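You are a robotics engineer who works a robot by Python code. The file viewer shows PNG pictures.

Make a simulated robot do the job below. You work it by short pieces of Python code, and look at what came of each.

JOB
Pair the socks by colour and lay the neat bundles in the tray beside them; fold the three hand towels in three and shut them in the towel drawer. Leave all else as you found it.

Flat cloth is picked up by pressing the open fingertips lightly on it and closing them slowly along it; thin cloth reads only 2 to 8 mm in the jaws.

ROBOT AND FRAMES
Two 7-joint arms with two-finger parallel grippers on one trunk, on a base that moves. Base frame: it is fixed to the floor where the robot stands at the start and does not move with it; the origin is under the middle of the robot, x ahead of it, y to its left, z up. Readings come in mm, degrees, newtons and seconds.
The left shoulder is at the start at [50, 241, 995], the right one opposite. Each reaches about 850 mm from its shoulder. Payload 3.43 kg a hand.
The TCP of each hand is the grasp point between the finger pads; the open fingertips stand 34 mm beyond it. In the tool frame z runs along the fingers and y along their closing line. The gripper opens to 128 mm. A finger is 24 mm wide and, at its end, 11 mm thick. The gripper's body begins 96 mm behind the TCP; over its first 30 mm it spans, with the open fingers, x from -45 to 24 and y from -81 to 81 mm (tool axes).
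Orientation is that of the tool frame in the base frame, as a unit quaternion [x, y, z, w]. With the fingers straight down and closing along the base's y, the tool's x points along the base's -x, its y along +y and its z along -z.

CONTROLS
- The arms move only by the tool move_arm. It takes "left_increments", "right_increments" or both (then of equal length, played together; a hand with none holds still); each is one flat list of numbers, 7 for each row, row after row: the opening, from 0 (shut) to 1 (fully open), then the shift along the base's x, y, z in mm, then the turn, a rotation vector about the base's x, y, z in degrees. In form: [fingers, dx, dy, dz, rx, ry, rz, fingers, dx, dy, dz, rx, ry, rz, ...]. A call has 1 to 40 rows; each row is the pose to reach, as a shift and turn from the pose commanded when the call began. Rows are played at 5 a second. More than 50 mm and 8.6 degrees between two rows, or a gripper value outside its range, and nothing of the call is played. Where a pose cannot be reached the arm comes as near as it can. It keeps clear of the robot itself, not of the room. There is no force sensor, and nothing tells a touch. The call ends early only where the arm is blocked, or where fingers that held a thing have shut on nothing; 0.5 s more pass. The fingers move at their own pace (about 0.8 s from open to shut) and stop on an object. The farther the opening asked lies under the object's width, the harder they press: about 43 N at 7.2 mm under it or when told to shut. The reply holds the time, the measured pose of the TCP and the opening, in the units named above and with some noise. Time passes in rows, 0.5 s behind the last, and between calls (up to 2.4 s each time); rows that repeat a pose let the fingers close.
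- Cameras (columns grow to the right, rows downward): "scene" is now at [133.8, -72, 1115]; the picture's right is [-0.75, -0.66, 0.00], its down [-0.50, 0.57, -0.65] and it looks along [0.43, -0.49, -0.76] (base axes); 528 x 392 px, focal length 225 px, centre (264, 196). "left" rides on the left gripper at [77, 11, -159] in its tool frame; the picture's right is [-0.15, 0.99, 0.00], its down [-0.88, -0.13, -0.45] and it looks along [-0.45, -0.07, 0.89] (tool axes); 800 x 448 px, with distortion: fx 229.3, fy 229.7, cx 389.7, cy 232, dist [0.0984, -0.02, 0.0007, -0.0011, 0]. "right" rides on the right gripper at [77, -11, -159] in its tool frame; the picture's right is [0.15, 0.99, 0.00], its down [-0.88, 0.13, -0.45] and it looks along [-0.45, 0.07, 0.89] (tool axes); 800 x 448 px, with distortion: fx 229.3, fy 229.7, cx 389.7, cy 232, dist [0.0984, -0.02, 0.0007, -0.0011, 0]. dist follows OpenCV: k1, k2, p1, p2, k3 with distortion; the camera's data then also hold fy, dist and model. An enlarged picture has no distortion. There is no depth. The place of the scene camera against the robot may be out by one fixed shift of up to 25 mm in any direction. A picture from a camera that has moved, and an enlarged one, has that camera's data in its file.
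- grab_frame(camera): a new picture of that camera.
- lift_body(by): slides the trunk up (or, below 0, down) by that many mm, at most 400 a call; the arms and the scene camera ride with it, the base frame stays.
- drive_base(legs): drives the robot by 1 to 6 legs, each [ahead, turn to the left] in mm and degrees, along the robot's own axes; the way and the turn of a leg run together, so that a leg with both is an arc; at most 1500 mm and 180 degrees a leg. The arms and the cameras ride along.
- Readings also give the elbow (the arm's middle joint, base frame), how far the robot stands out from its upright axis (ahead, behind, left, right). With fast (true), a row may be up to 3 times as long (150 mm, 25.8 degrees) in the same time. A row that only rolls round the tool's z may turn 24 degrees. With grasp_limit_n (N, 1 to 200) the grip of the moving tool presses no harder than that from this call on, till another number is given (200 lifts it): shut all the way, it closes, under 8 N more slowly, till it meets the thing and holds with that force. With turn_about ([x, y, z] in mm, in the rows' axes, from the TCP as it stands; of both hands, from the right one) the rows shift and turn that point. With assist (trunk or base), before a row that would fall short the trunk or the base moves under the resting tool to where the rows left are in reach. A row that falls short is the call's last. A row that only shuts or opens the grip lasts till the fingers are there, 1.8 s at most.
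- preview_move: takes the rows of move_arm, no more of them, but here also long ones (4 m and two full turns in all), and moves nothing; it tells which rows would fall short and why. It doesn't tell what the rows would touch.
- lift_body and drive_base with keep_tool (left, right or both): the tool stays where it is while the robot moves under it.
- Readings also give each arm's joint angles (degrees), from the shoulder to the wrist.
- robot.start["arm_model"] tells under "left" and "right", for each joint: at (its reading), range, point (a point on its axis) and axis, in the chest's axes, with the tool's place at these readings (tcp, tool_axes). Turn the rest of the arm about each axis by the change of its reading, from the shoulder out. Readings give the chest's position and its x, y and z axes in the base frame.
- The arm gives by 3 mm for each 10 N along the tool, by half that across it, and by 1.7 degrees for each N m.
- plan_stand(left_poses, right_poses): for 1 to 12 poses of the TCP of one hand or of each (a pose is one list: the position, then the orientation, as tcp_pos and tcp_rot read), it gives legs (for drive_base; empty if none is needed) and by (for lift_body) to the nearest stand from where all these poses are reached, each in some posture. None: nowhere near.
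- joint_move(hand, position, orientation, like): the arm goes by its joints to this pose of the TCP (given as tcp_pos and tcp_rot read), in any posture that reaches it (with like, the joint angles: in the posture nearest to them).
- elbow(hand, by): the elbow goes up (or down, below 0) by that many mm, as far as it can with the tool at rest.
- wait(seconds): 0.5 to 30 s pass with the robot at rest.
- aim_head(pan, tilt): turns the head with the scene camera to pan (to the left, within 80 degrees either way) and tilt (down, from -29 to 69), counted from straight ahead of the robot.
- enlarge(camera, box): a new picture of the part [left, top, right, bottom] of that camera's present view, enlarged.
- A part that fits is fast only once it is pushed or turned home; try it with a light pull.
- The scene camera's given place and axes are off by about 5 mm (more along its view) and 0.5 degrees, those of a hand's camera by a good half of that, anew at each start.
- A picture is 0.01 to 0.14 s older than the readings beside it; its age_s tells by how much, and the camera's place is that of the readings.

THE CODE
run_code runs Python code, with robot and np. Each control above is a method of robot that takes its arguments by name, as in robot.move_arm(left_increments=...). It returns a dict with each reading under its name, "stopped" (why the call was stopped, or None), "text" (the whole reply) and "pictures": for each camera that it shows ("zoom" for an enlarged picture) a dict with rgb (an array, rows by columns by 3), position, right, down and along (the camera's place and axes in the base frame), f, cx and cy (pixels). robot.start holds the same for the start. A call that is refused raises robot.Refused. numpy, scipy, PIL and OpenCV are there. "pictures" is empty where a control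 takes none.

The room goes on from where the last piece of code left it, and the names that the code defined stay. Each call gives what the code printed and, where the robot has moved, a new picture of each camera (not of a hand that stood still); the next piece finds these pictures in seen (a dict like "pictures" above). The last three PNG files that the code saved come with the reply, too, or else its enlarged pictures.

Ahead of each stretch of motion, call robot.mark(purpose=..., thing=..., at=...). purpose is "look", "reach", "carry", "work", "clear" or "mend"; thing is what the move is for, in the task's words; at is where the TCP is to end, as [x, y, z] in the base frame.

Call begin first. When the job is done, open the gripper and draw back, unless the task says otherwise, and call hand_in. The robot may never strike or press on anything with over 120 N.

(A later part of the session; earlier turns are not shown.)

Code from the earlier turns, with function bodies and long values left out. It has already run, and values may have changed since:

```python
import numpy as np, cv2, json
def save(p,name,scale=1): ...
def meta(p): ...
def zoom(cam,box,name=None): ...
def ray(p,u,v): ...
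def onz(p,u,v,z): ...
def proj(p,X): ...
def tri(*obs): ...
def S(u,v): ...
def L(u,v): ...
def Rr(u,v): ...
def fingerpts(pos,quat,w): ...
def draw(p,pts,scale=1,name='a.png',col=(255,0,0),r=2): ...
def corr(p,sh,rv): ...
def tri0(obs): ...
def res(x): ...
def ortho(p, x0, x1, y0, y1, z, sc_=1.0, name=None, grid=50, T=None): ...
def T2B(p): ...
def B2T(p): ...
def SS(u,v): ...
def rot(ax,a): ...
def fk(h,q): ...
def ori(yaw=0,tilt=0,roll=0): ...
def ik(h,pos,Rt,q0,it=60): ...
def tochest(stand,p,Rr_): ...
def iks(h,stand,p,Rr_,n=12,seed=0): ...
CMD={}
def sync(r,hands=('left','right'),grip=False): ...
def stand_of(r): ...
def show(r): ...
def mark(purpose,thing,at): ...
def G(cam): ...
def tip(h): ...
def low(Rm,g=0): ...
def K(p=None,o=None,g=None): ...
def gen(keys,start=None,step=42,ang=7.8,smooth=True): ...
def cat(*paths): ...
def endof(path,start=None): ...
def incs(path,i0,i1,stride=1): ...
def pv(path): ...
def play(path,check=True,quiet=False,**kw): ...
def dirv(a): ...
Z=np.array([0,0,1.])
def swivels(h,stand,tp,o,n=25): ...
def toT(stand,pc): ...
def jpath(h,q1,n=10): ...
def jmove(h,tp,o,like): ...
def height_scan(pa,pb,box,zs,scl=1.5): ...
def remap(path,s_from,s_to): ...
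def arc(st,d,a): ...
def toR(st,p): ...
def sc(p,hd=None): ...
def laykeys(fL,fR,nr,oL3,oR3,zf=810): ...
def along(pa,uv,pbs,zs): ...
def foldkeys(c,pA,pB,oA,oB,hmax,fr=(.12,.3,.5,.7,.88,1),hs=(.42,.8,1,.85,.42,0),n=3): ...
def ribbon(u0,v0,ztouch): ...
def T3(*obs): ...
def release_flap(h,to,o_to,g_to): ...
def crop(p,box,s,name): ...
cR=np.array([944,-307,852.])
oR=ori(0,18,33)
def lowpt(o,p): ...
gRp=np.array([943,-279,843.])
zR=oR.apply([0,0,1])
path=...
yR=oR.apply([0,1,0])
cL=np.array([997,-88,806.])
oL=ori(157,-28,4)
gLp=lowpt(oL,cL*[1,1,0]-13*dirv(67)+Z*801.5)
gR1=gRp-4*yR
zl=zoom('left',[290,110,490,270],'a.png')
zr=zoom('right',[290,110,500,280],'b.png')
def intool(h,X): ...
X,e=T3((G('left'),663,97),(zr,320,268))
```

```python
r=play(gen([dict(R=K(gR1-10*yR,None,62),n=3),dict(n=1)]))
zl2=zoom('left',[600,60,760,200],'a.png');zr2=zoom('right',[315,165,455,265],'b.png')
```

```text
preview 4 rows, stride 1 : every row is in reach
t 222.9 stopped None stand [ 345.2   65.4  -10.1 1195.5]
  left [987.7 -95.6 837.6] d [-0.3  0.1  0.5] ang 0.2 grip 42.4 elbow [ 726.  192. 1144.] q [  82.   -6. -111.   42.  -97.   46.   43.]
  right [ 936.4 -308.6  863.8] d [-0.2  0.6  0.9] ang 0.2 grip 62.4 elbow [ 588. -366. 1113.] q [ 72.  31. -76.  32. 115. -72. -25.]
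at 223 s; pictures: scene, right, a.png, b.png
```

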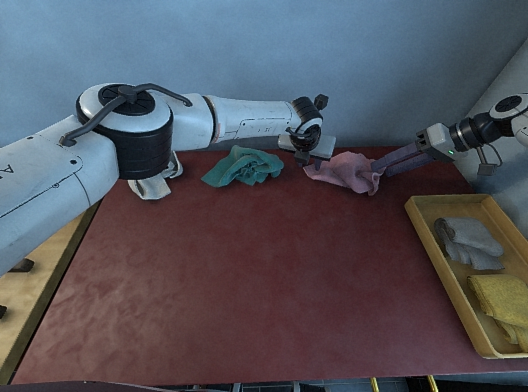

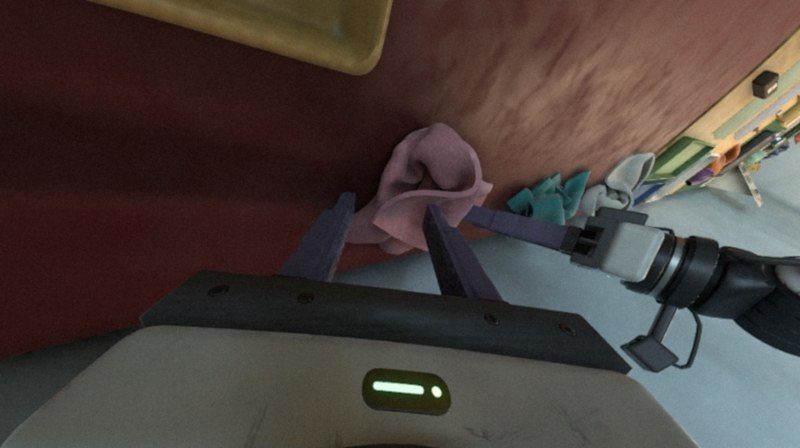

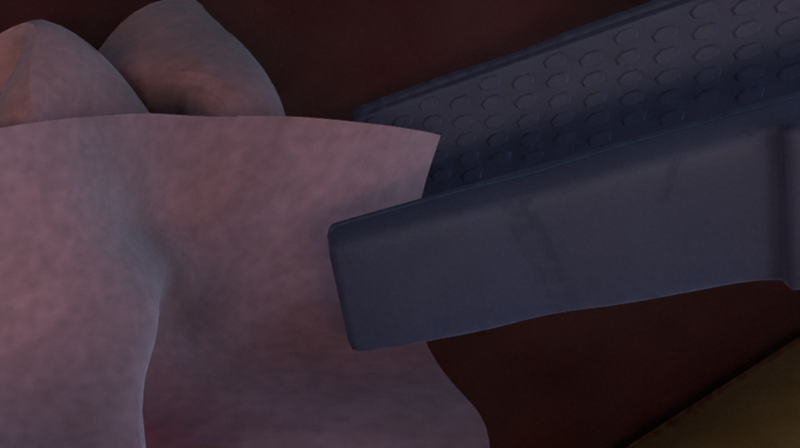

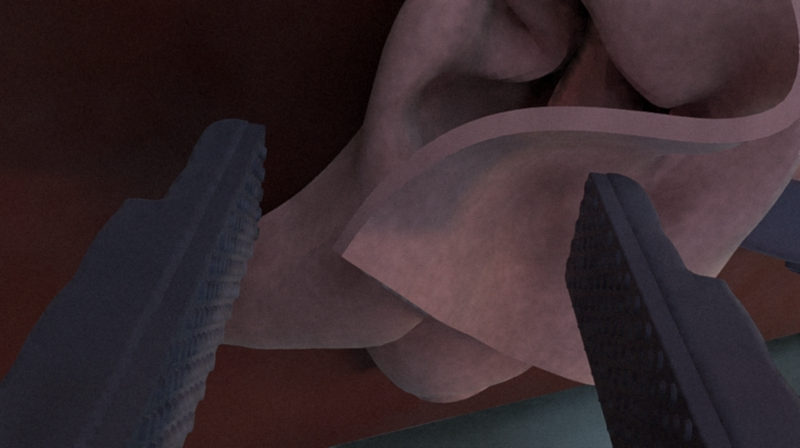

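```python
oR2=ori(0,18,42); yR2=oR2.apply([0,1,0]); inner=gR1+21*yR
eLn=dirv(67)
r=play(gen([dict(R=K(inner-23*yR2+zR*2,oR2,46),n=3),dict(L=K(gLp-14*eLn-Z*.3,ori(157,-28,7),14),R=K(inner-7*yR2+zR*2,None,14),n=7),dict(L=K(gLp-18*eLn,None,0),R=K(inner-3*yR2+zR*2,None,0),n=2),dict(n=1)],smooth=False))
zl=zoom('left',[290,110,490,270],'a.png');zr=zoom('right',[290,110,500,280],'b.png');_=zoom('scene',[295,120,425,210],'c.png')
```

```text
preview 13 rows, stride 1 : right hand would fall short: row 3, 4, 5, 6, 7, 8 (row 3: the arm is stretched; short by 3.0 mm and 3.0 degrees; another posture of the arm reaches the last pose; with assist the robot looks for a place from which the rows are in reach)
Traceback (most recent call last):
  File "code91", line 4, in <module>
    r=play(gen([dict(R=K(inner-23*yR2+zR*2,oR2,46),n=3),dict(L=K(gLp-14*eLn-Z*.3,ori(157,-28,7),14),R=K(inner-7*yR2+zR*2,None,14),n=7),dict(L=K(gLp-18*eLn,None,0),R=K(inner-3*yR2+zR*2,None,0),n=2),dict(n=1)],smooth=False))
  File "code15", line 55, in play
    if check and not pv(path): raise RuntimeError('preview failed')
                               ^^^^^^^^^^^^^^^^^^^^^^^^^^^^^^^^^^^^
RuntimeError: preview failed
at 224 s; pictures: scene
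```

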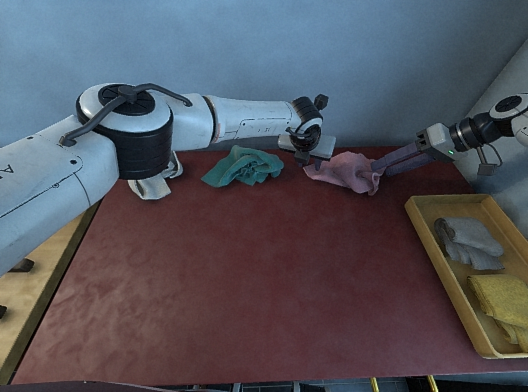

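```python
oR2=ori(0,24,39); yR2=oR2.apply([0,1,0])
r=play(gen([dict(R=K(inner-24*yR2+zR*2,oR2,48),n=3),dict(L=K(gLp-14*eLn-Z*.3,ori(157,-28,7),14),R=K(inner-7*yR2+zR*2,None,14),n=7),dict(L=K(gLp-18*eLn,None,0),R=K(inner-3*yR2+zR*2,None,0),n=2),dict(n=1)],smooth=False))
zl=zoom('left',[290,110,490,270],'a.png');zr=zoom('right',[290,110,500,280],'b.png');_=zoom('scene',[295,120,425,210],'c.png')
```

```text
preview 13 rows, stride 1 : every row is in reach
t 226.2 stopped None stand [ 345.2   65.4  -10.1 1195.6]
  left [ 981.8 -109.7  837.7] d [0.2 0.9 0.8] ang 0.3 grip 3.0 elbow [ 723.  189. 1140.] q [  81.   -7. -110.   41.  -96.   44.   41.]
  right [ 930.4 -286.5  872.9] d [-0.2  0.9  0.3] ang 0.4 grip 2.8 elbow [ 563. -388. 1099.] q [ 67.  36. -70.  43. 119. -68. -27.]
at 226 s; pictures: scene, right, left, a.png, b.png, c.png
```

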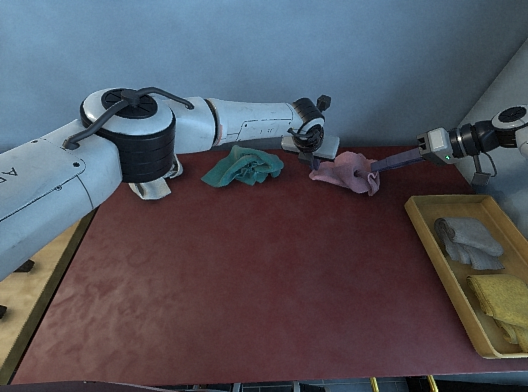

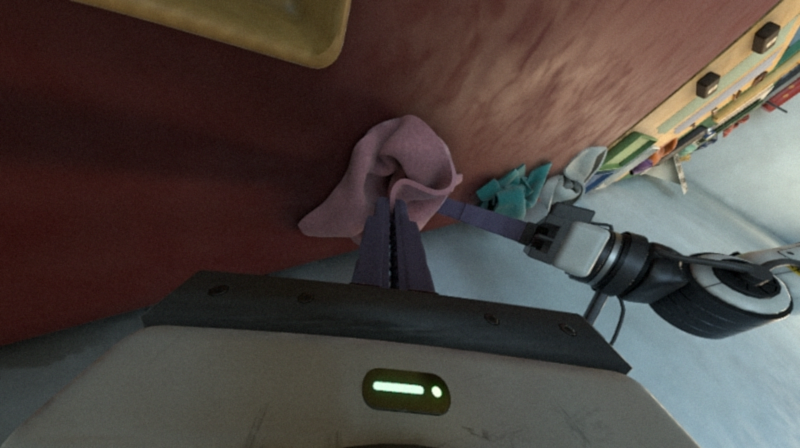

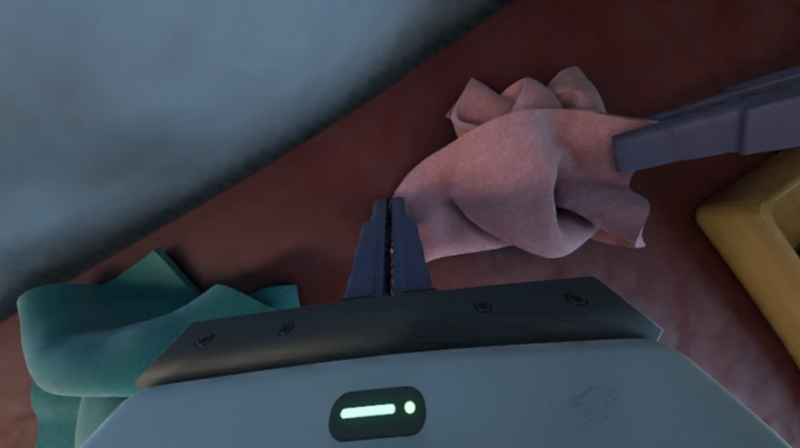

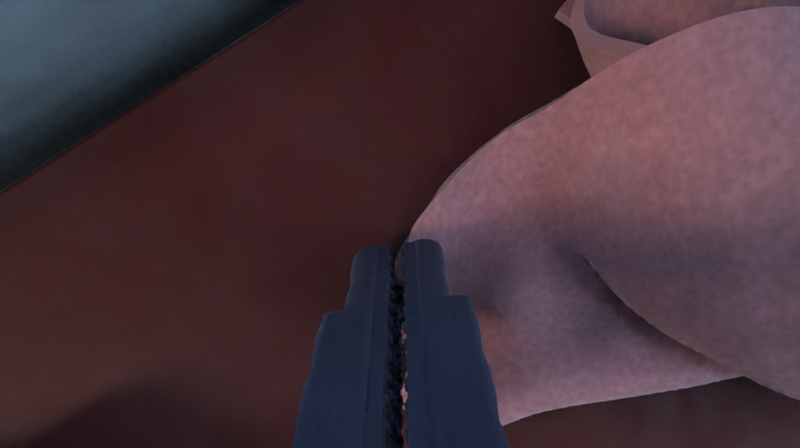

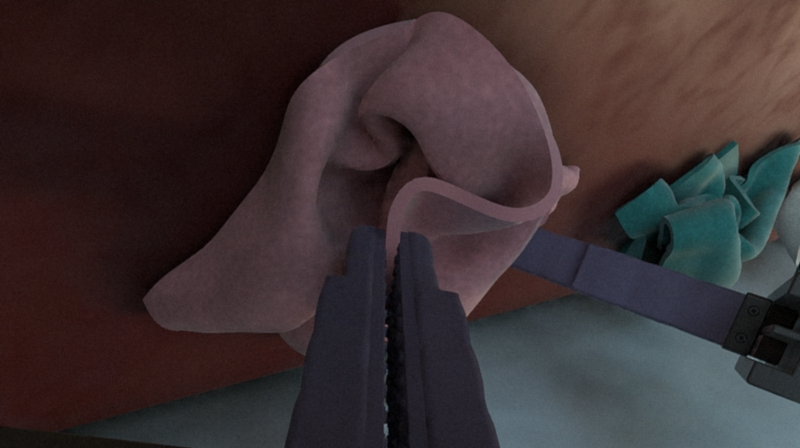

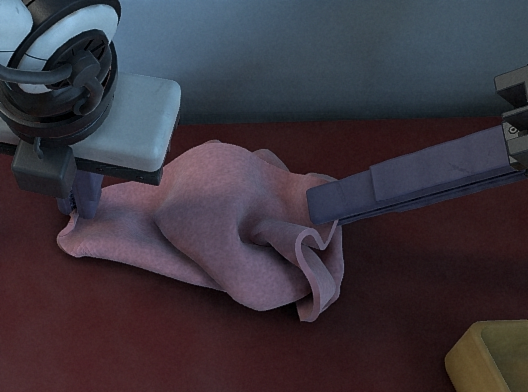

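```python
mark('work','shake out the pink towel',[880,-250,1280])
pl,pr=tip('left'),tip('right'); print(pl,pr)
path=gen([dict(L=K([975,-100,900],ori(140,-22,-8)),R=K([945,-268,915],ori(25,20,15)),n=4),dict(L=K([930,-65,1060],ori(110,-12,-30)),R=K([925,-258,1060],ori(65,12,-22)),n=5),dict(L=K([880,-50,1250],ori(90,-8,-55)),R=K([880,-250,1250],ori(90,8,-55)),n=6)])
r=play(path)
r=robot.aim_head(pan=-12,tilt=32)
```

```text
[ 994.6 -120.7  807.1] [ 941.4 -266.   848.5]
preview 16 rows, stride 1 : every row is in reach
t 229.9 stopped None stand [ 345.2   65.5  -10.1 1195.2]
  left [ 851.7  -47.4 1269.9] d [-0.4 -0.2  0.6] ang 0.4 grip 2.8 elbow [ 646.  270. 1423.] q [ 138.    6. -101.   94.  -98.   82.   12.]
  right [ 851.7 -252.1 1270. ] d [-0.5  0.7  0.7] ang 0.3 grip 2.8 elbow [ 466. -460. 1269.] q [114.  60. -78. 111.  79. -72. -40.]
at 231 s; pictures: scene, right, left
```

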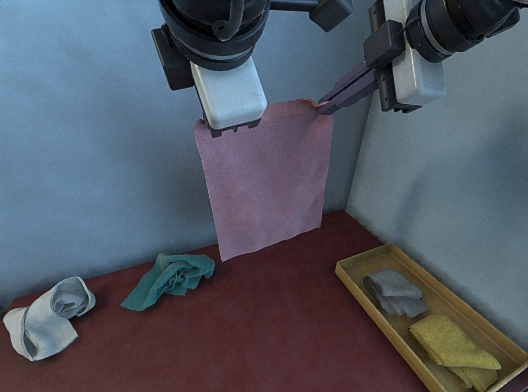

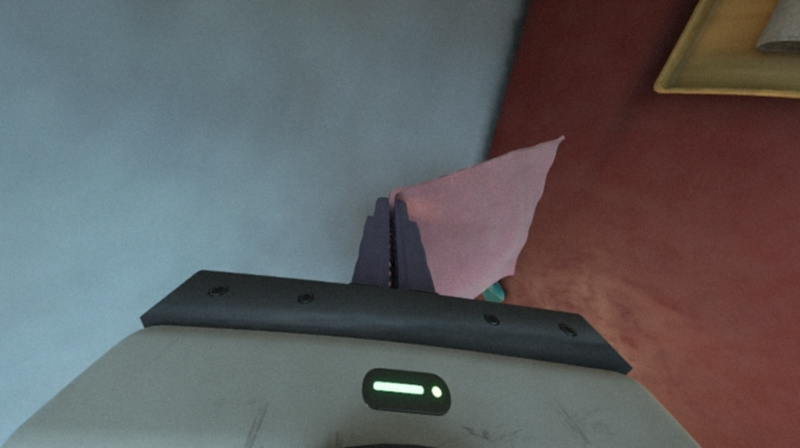

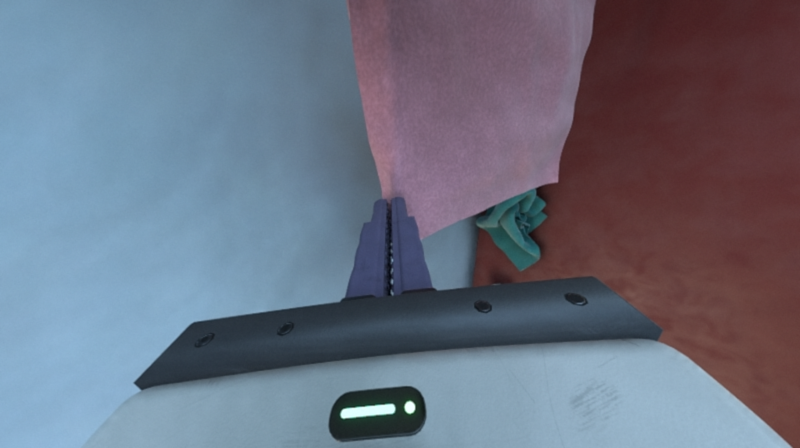

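```python
s=sc(seen['scene']); l=seen['left']; rr=seen['right']
BL=T3((s,222,261),(rr,514,274),(l,558,182)); BR=T3((s,320,227),(rr,563,136)); print(BL,BR,np.linalg.norm(BL[0]-BR[0]))
zs=sc(zoom('scene',[170,80,360,270],'a.png'));_=zoom('left',[310,100,490,270],'b.png');_=zoom('right',[320,140,480,270],'c.png')
def onu(p,a_,b_,u):
    o,d=ray(p,a_,b_); o=B2T(o); d=B2T(d); return o+d*(u-o[0])/d[0]
print(onu(s,194,128,888),onu(s,333,115,888),onu(s,290,99,885))
```

```text
(array([874.1, -31.9, 944.8]), [2.1, 0.7, 2.6]) (array([ 881.1, -287.3,  959.1]), [1.4, 1.4]) 255.93112354694188
[ 888.   -20.  1238.5] [ 888.  -282.  1235.3] [ 885.  -185.2 1270.7]
at 233 s; pictures: a.png, b.png, c.png
```

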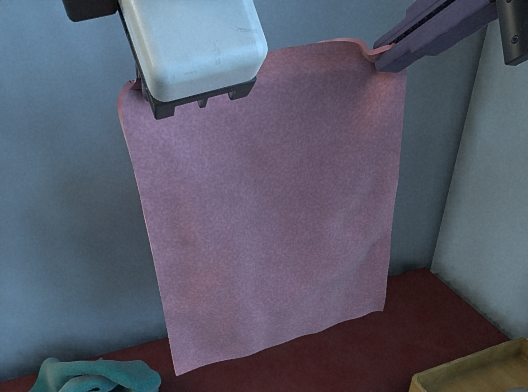

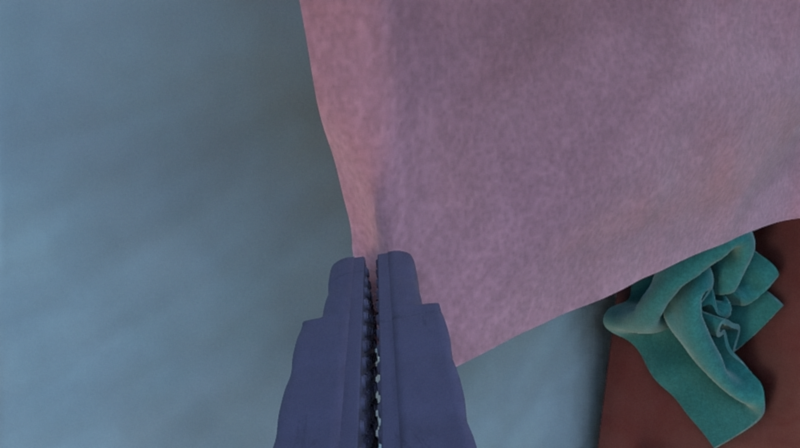

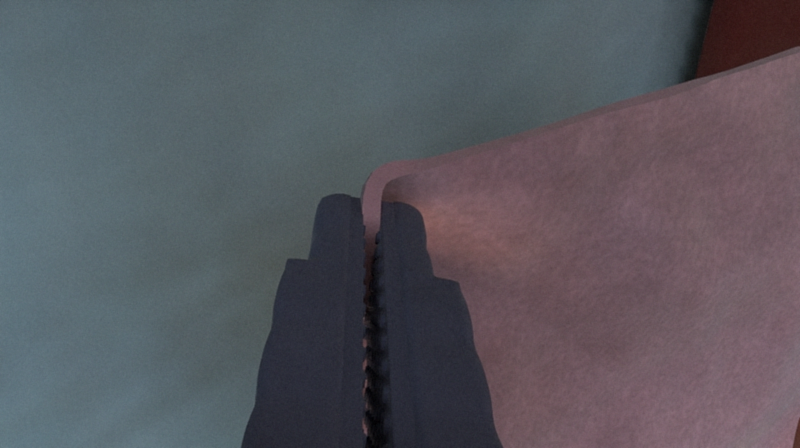

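```python
mark('work','lay the pink towel flat',[655,-264,900])
def both(uc,z,vl,vr,roll,dl=0,ang=0,tl=-8,tr=8,n=3,yaw=90):
    "dl: the left grip is that much farther from the far edge; ang: slope of the cloth at the hands (90 = hanging)"
    d=np.array([-np.cos(np.radians(ang)),0,np.sin(np.radians(ang))])*dl/2
    return dict(L=K(np.array([uc,vl,z])+d,ori(yaw,tl,roll)),R=K(np.array([uc,vr,z])-d,ori(yaw,tr,roll)),n=n)
vl,vr=-63,-264
ks=[both(965,1135,vl,vr,-50,14,90,n=5),both(962,1098,vl,vr,-48,14,90,n=2),both(915,1065,vl,vr,-42,14,80),both(845,1020,vl,vr,-32,14,70),both(765,955,vl,vr,-20,14,60),both(700,900,vl,vr,-8,14,50),both(660,868,vl,vr,0,14,40)]
r=play(gen(ks))
r=robot.aim_head(pan=-8,tilt=50)
```

```text
preview 22 rows, stride 1 : every row is in reach
t 238.3 stopped None stand [ 345.2   65.4  -10.1 1194.4]
  left [654.6 -59.  906.1] d [ 0.  -0.7 -0.1] ang 0.4 grip 2.6 elbow [ 740.  242. 1242.] q [ 100.    3. -109.  108.  -89.   63.   23.]
  right [ 665.2 -268.3  897.7] d [-0.1  0.4  0.5] ang 0.3 grip 2.8 elbow [ 430. -481. 1182.] q [ 86.  70. -98. 120.  89. -76. -50.]
at 239 s; pictures: scene, right, left
```

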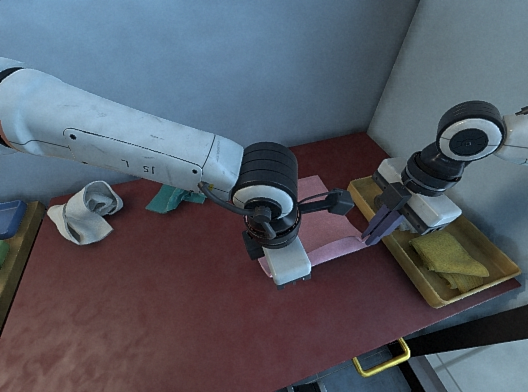

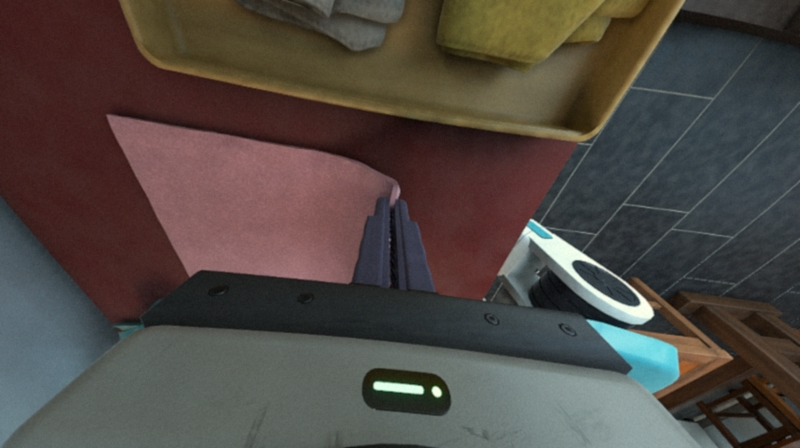

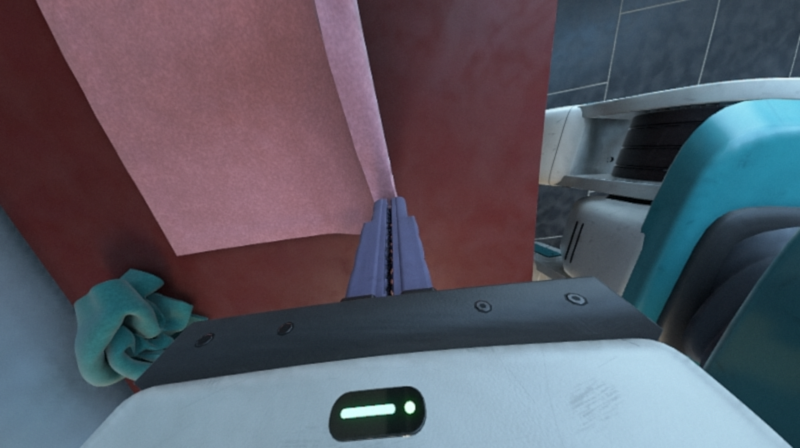

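```python
l=seen['left']; rr=seen['right']; s=sc(seen['scene'])
FL=B2T(onz(l,177,255,804)); FR=B2T(onz(rr,107,114,804)); print(FL,FR,B2T(onz(s,318,175,804)),np.linalg.norm(FL-FR))
_=ortho(l,600,1000,-340,20,804,2,'a.png',T=T2B);_=ortho(rr,600,1000,-340,20,804,2,'b.png',T=T2B);_=zoom('scene',[240,160,400,300],'c.png')
```

```text
[929.3 -26.9 804. ] [ 925.7 -286.1  804. ] [ 929.  -286.7  804. ] 259.2585477540019
at 239 s; pictures: a.png, b.png, c.png
```

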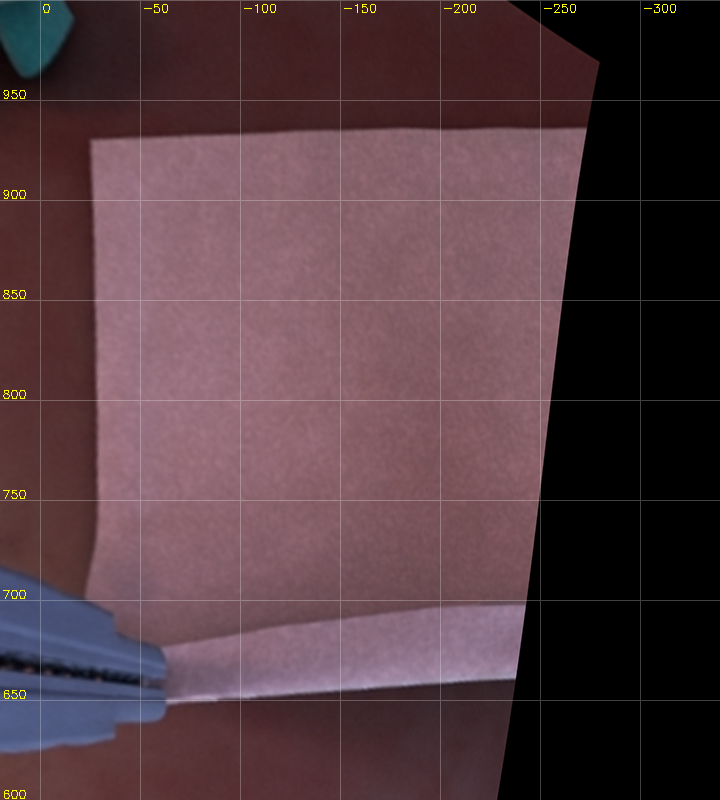

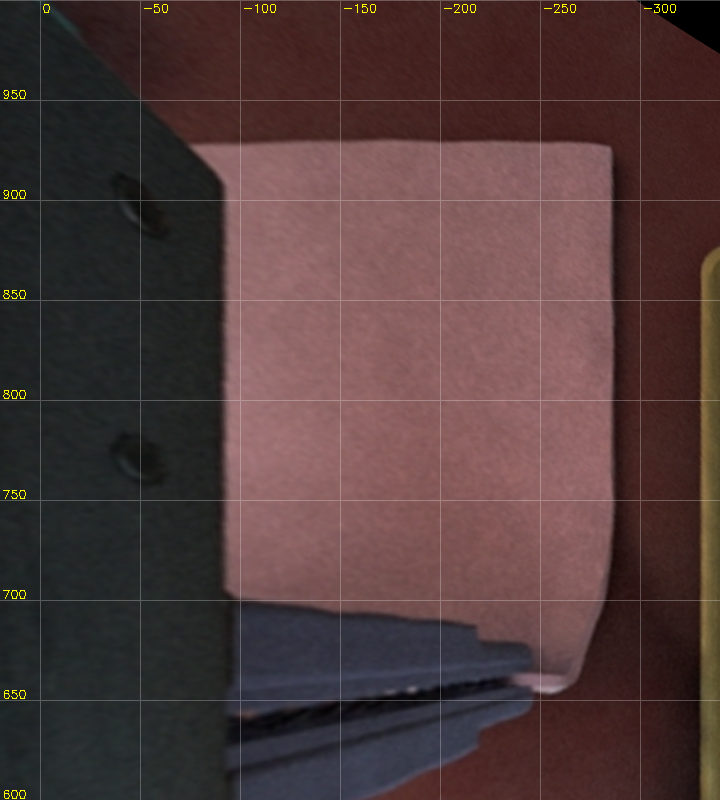

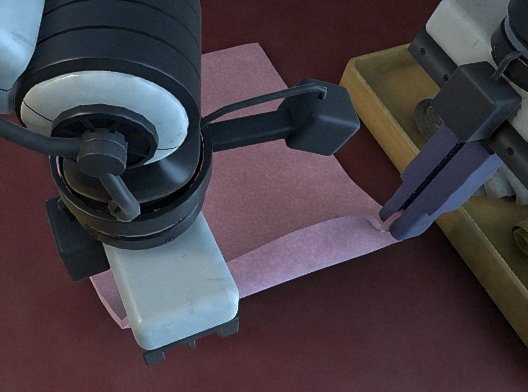

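```python
mark('work','fold the pink towel',[790,-272,848])
vl,vr=-58,-268
def pair(uL,uR,z,roll,tl=-14,tr=10,n=3,g=None): return dict(L=K([uL,vl,z],ori(90,tl,roll),g),R=K([uR,vr,z],ori(90,tr,roll),g),n=n)
r=play(gen([pair(690,690,884,5,-10,8),pair(735,728,884,12),pair(780,768,862,20),pair(795,782,838,25),pair(787,774,816,26)]))
l=G('left');rr=G('right')
_=ortho(l,650,960,-340,20,808,2.5,'a.png',T=T2B);_=ortho(rr,650,960,-340,20,808,2.5,'b.png',T=T2B);_=zoom('scene',[240,160,400,280],'c.png')
```

```text
preview 15 rows, stride 1 : every row is in reach
t 242.8 stopped None stand [ 345.2   65.4  -10.1 1194.9]
  left [801.7 -51.2 845.8] d [-0.2 -0.6  0.1] ang 0.3 grip 2.4 elbow [ 734.  235. 1129.] q [ 78.   2. -99.  49. -63.  80. -42.]
  right [ 789.3 -272.5  846.1] d [0.4 0.8 0. ] ang 0.4 grip 2.8 elbow [ 607. -352. 1141.] q [  80.   28. -100.   50.  107.  -97.  -81.]
at 243 s; pictures: scene, right, left, a.png, b.png, c.png
```

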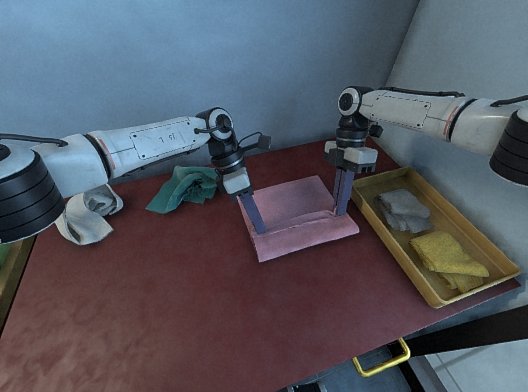

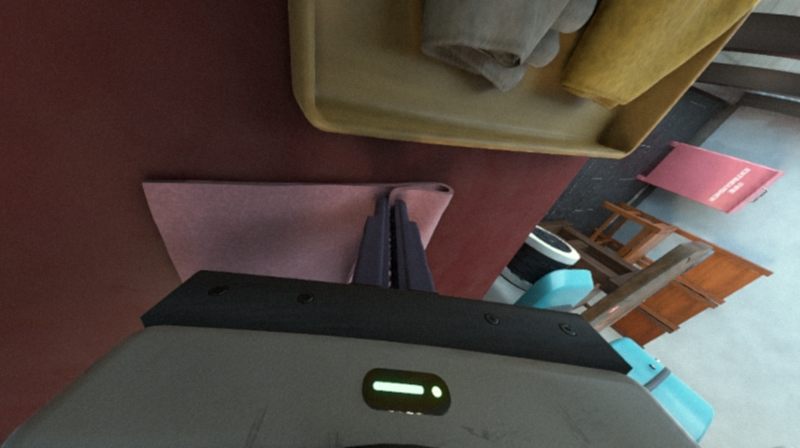

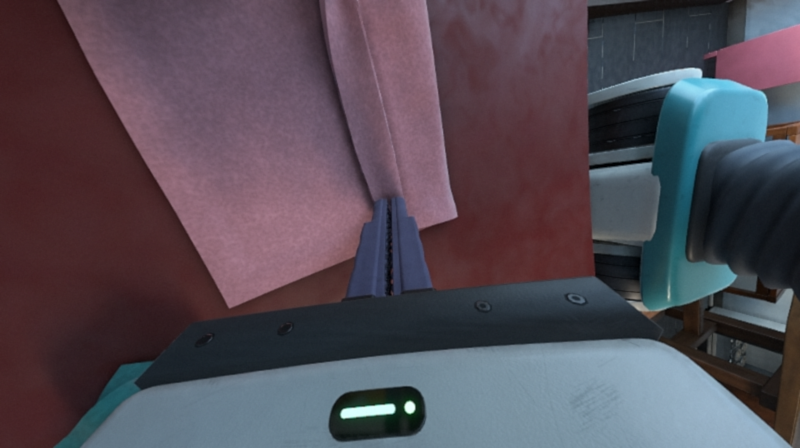

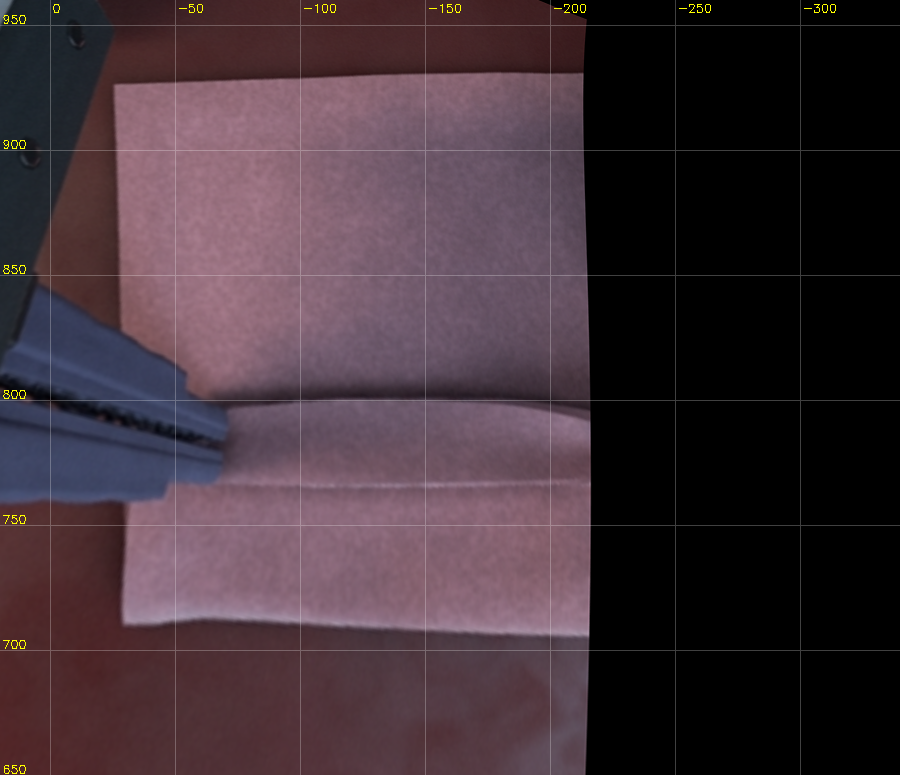

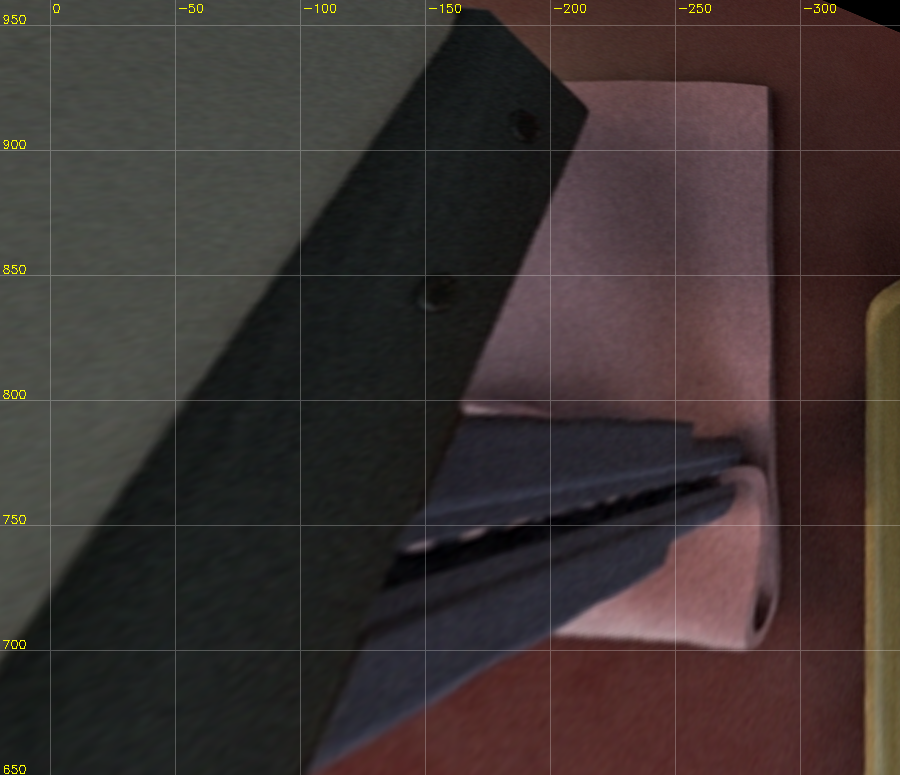

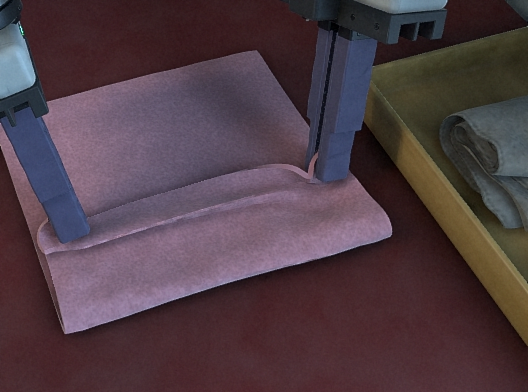

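```python
r=play(gen([pair(794,785,826,27,n=2),pair(797,790,816,27,n=2)]),quiet=True)
_=zoom('scene',[240,160,400,280],'c.png')
mark('clear','pink towel',[880,-272,890])
r=play(gen([pair(796,789,818,27,n=3,g=18),pair(822,815,836,22,n=3),pair(880,880,862,8,-14,6,n=4,g=40)]))
s=sc(zoom('scene',[230,160,400,290],'b.png'));_=ortho(s,650,960,-340,20,808,2.5,'a.png',T=T2B)
```

```text
preview 4 rows, stride 1 : every row is in reach
preview 10 rows, stride 1 : every row is in reach
t 251.6 stopped None stand [ 345.2   65.4  -10.1 1196.9]
  left [885.3 -50.2 895.2] d [ 0.6 -0.3  0.5] ang 0.1 grip 39.6 elbow [ 742.  244. 1175.] q [  87.    4. -100.   52.  -71.   73.  -37.]
  right [ 885.2 -271.6  895.9] d [ 0.5 -0.1  0.4] ang 0.2 grip 39.6 elbow [ 623. -334. 1174.] q [ 86.  24. -98.  44. 101. -88. -80.]
at 252 s; pictures: scene, right, left, c.png, b.png, a.png
```

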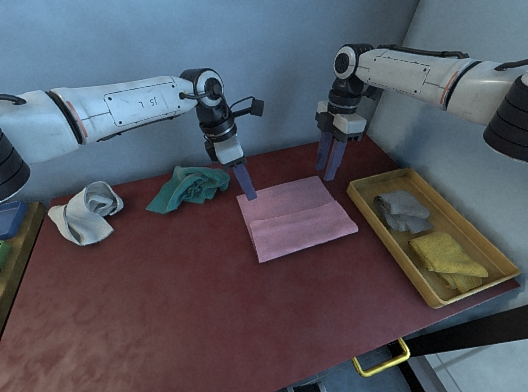

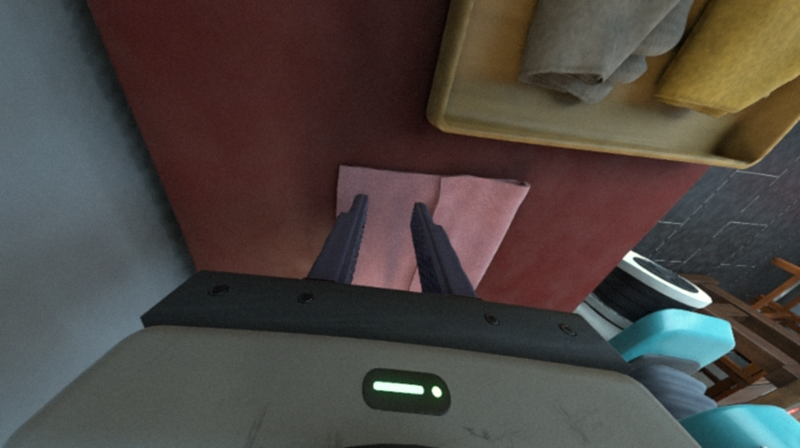

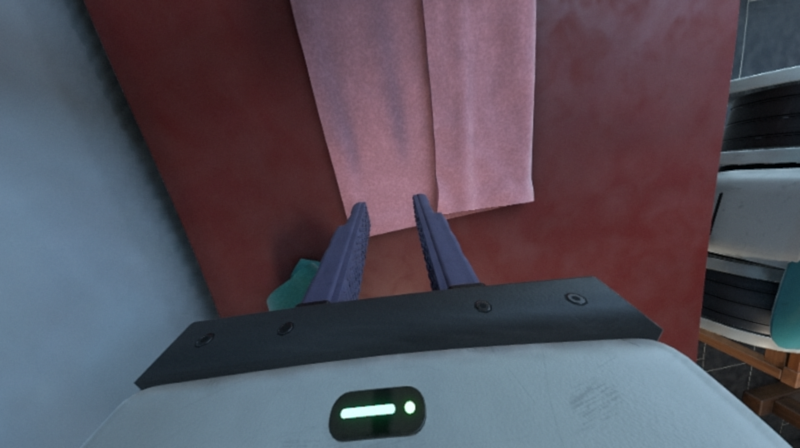

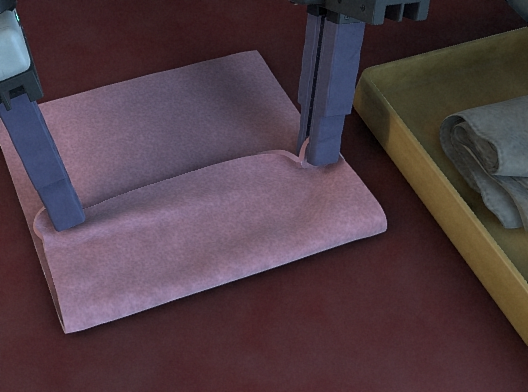

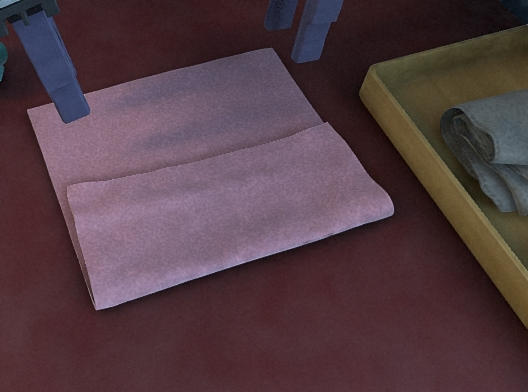

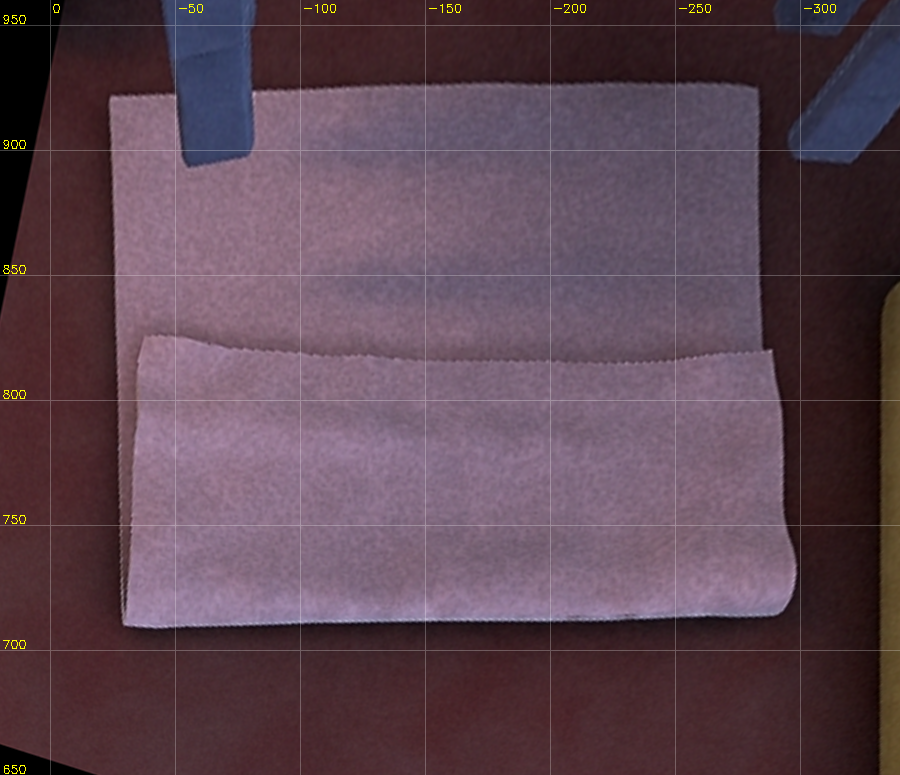

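```python
mark('work','fold the pink towel',[905,-264,838])
vl,vr=-49,-264
oLf=ori(90,-11,4.5); oRf=ori(90,-7,4.5)
def P2(uL,uR,zL,zR,g=None,n=3,oL=None,oR=None): return dict(L=K([uL,vl,zL],oL,g),R=K([uR,vr,zR],oR,g),n=n)
eL_,eR_=927,927
r=play(gen([P2(eL_-9,eR_-9,830,830,32,4,oLf,oRf),P2(eL_-9,eR_-9,803.3,802.6,32,3)]))
_=zoom('left',[310,130,480,270],'a.png');_=zoom('right',[310,130,480,270],'b.png')
```

```text
preview 7 rows, stride 1 : every row is in reach
t 253.5 stopped None stand [ 345.2   65.4  -10.1 1197. ]
  left [920.6 -42.6 837.3] d [-0.1 -0.   0.7] ang 0.2 grip 32.4 elbow [ 728.  202. 1141.] q [  80.   -4. -102.   33.  -74.   71.  -46.]
  right [ 920.3 -259.5  837.2] d [-0.3  0.4  1. ] ang 0.2 grip 33.6 elbow [ 649. -262. 1143.] q [  81.    9. -102.   29.   91.  -81.  -78.]
at 254 s; pictures: scene, right, left, a.png, b.png
```

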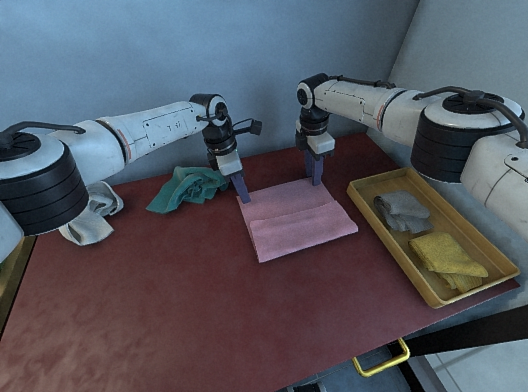

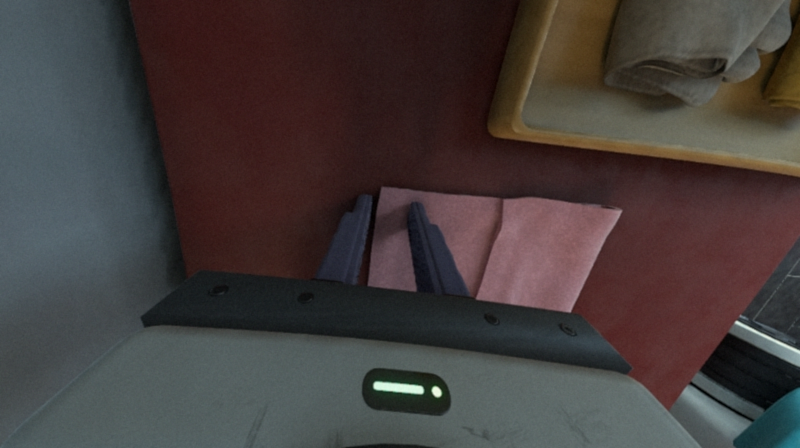

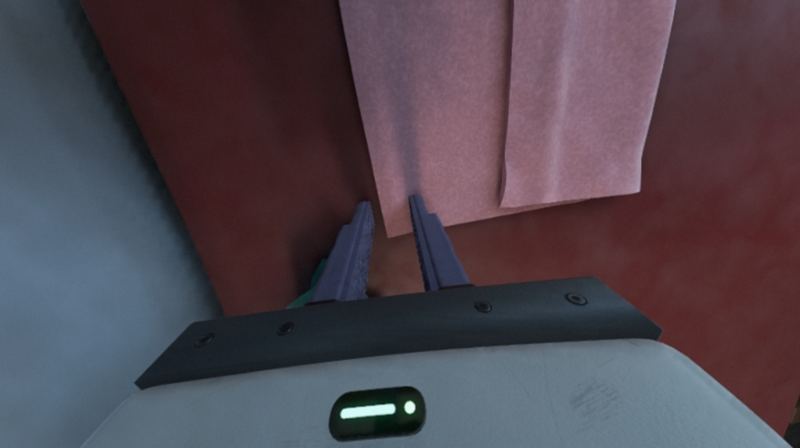

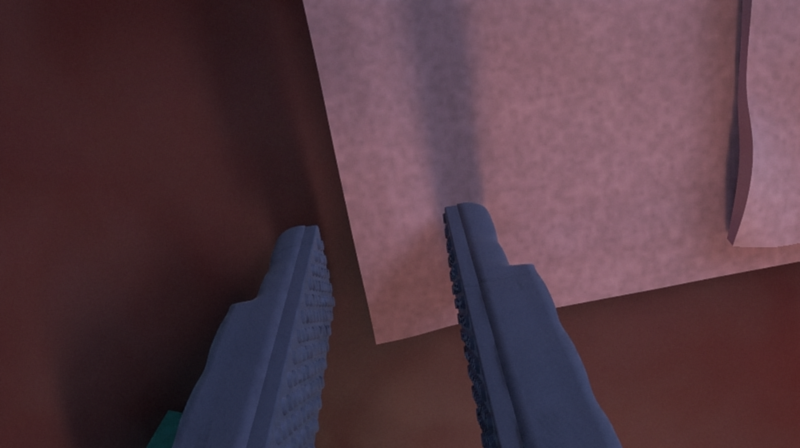

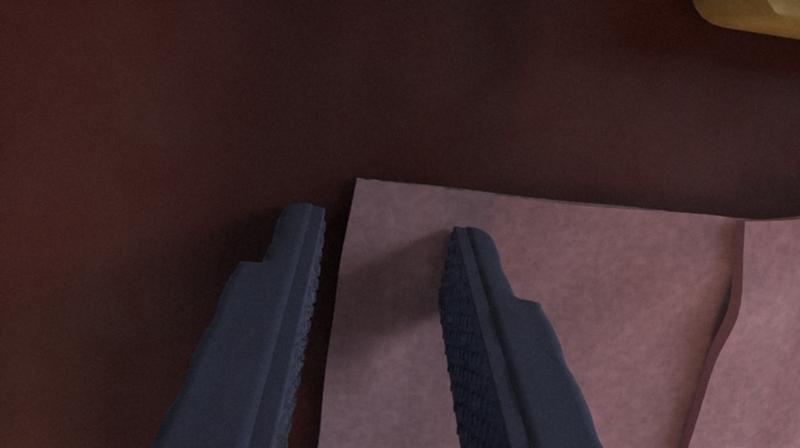

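```python
r=play(gen([P2(eL_-19,eR_-19,803.2,802.5,12,6,ori(90,-11,7),ori(90,-7,7)),P2(eL_-23,eR_-23,803.4,802.7,0,2),dict(n=1)],smooth=False))
_=zoom('left',[310,130,480,270],'a.png');_=zoom('right',[310,130,480,270],'b.png');_=zoom('scene',[225,160,355,250],'c.png')
```

```text
preview 9 rows, stride 1 : every row is in reach
t 255.6 stopped None stand [ 345.2   65.4  -10.1 1196.9]
  left [908.6 -42.3 837.9] d [0.5 0.2 1.4] ang 0.2 grip 5.6 elbow [ 730.  208. 1141.] q [  80.   -3. -102.   35.  -73.   72.  -46.]
  right [ 908.3 -259.5  837.1] d [0.2 0.4 0.9] ang 0.2 grip 4.8 elbow [ 648. -269. 1144.] q [  81.   11. -102.   32.   91.  -83.  -77.]
at 256 s; pictures: scene, right, left, a.png, b.png, c.png
```

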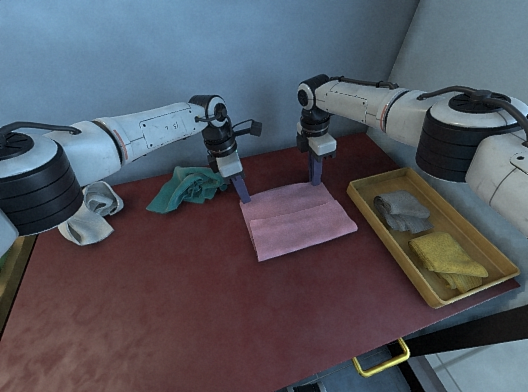

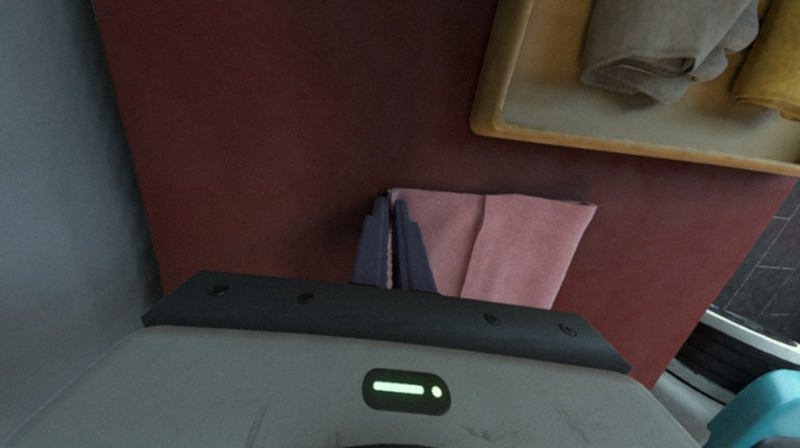

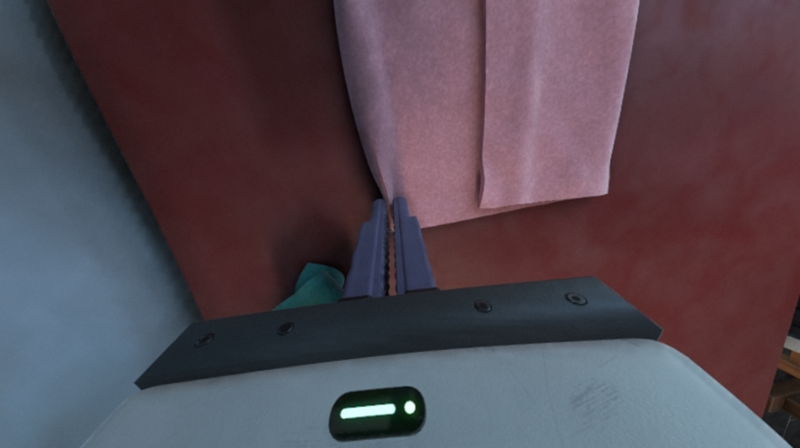

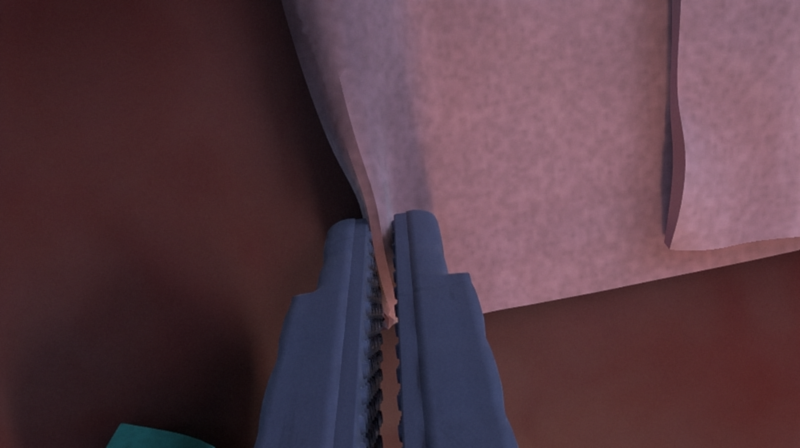

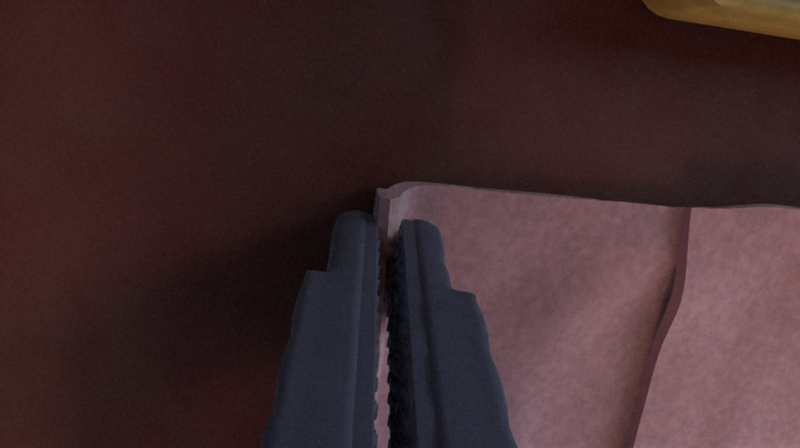

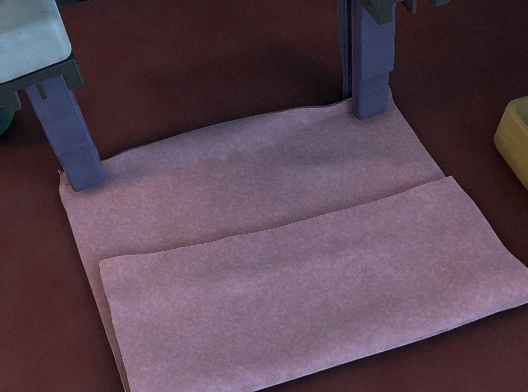

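```python
vl,vr=-51,-264
r=play(gen([pair(896,896,830,3,-11,-3),pair(862,862,862,-5,-11,0),pair(815,815,868,-14,-11,3),pair(770,770,850,-23,-11,5),pair(748,748,832,-28,-11,5,n=2),pair(751,751,820,-28,-11,5,n=2)]))
_=zoom('left',[280,0,560,280],'a.png');_=zoom('right',[280,130,500,290],'b.png');_=zoom('scene',[225,160,385,280],'c.png')
```

```text
preview 16 rows, stride 1 : every row is in reach
t 259.3 stopped None stand [ 345.2   65.4  -10.1 1194.9]
  left [735.  -45.  849.9] d [0.  0.3 0.4] ang 0.2 grip 3.6 elbow [ 736.  216. 1224.] q [  97.   -2. -123.  110. -127.   66.   50.]
  right [ 735.2 -266.7  849.8] d [ 0.2 -0.1 -0.1] ang 0.3 grip 4.6 elbow [ 425. -481. 1169.] q [  81.   70. -109.  124.   48.  -49.  -28.]
at 259 s; pictures: scene, right, left, a.png, b.png, c.png
```

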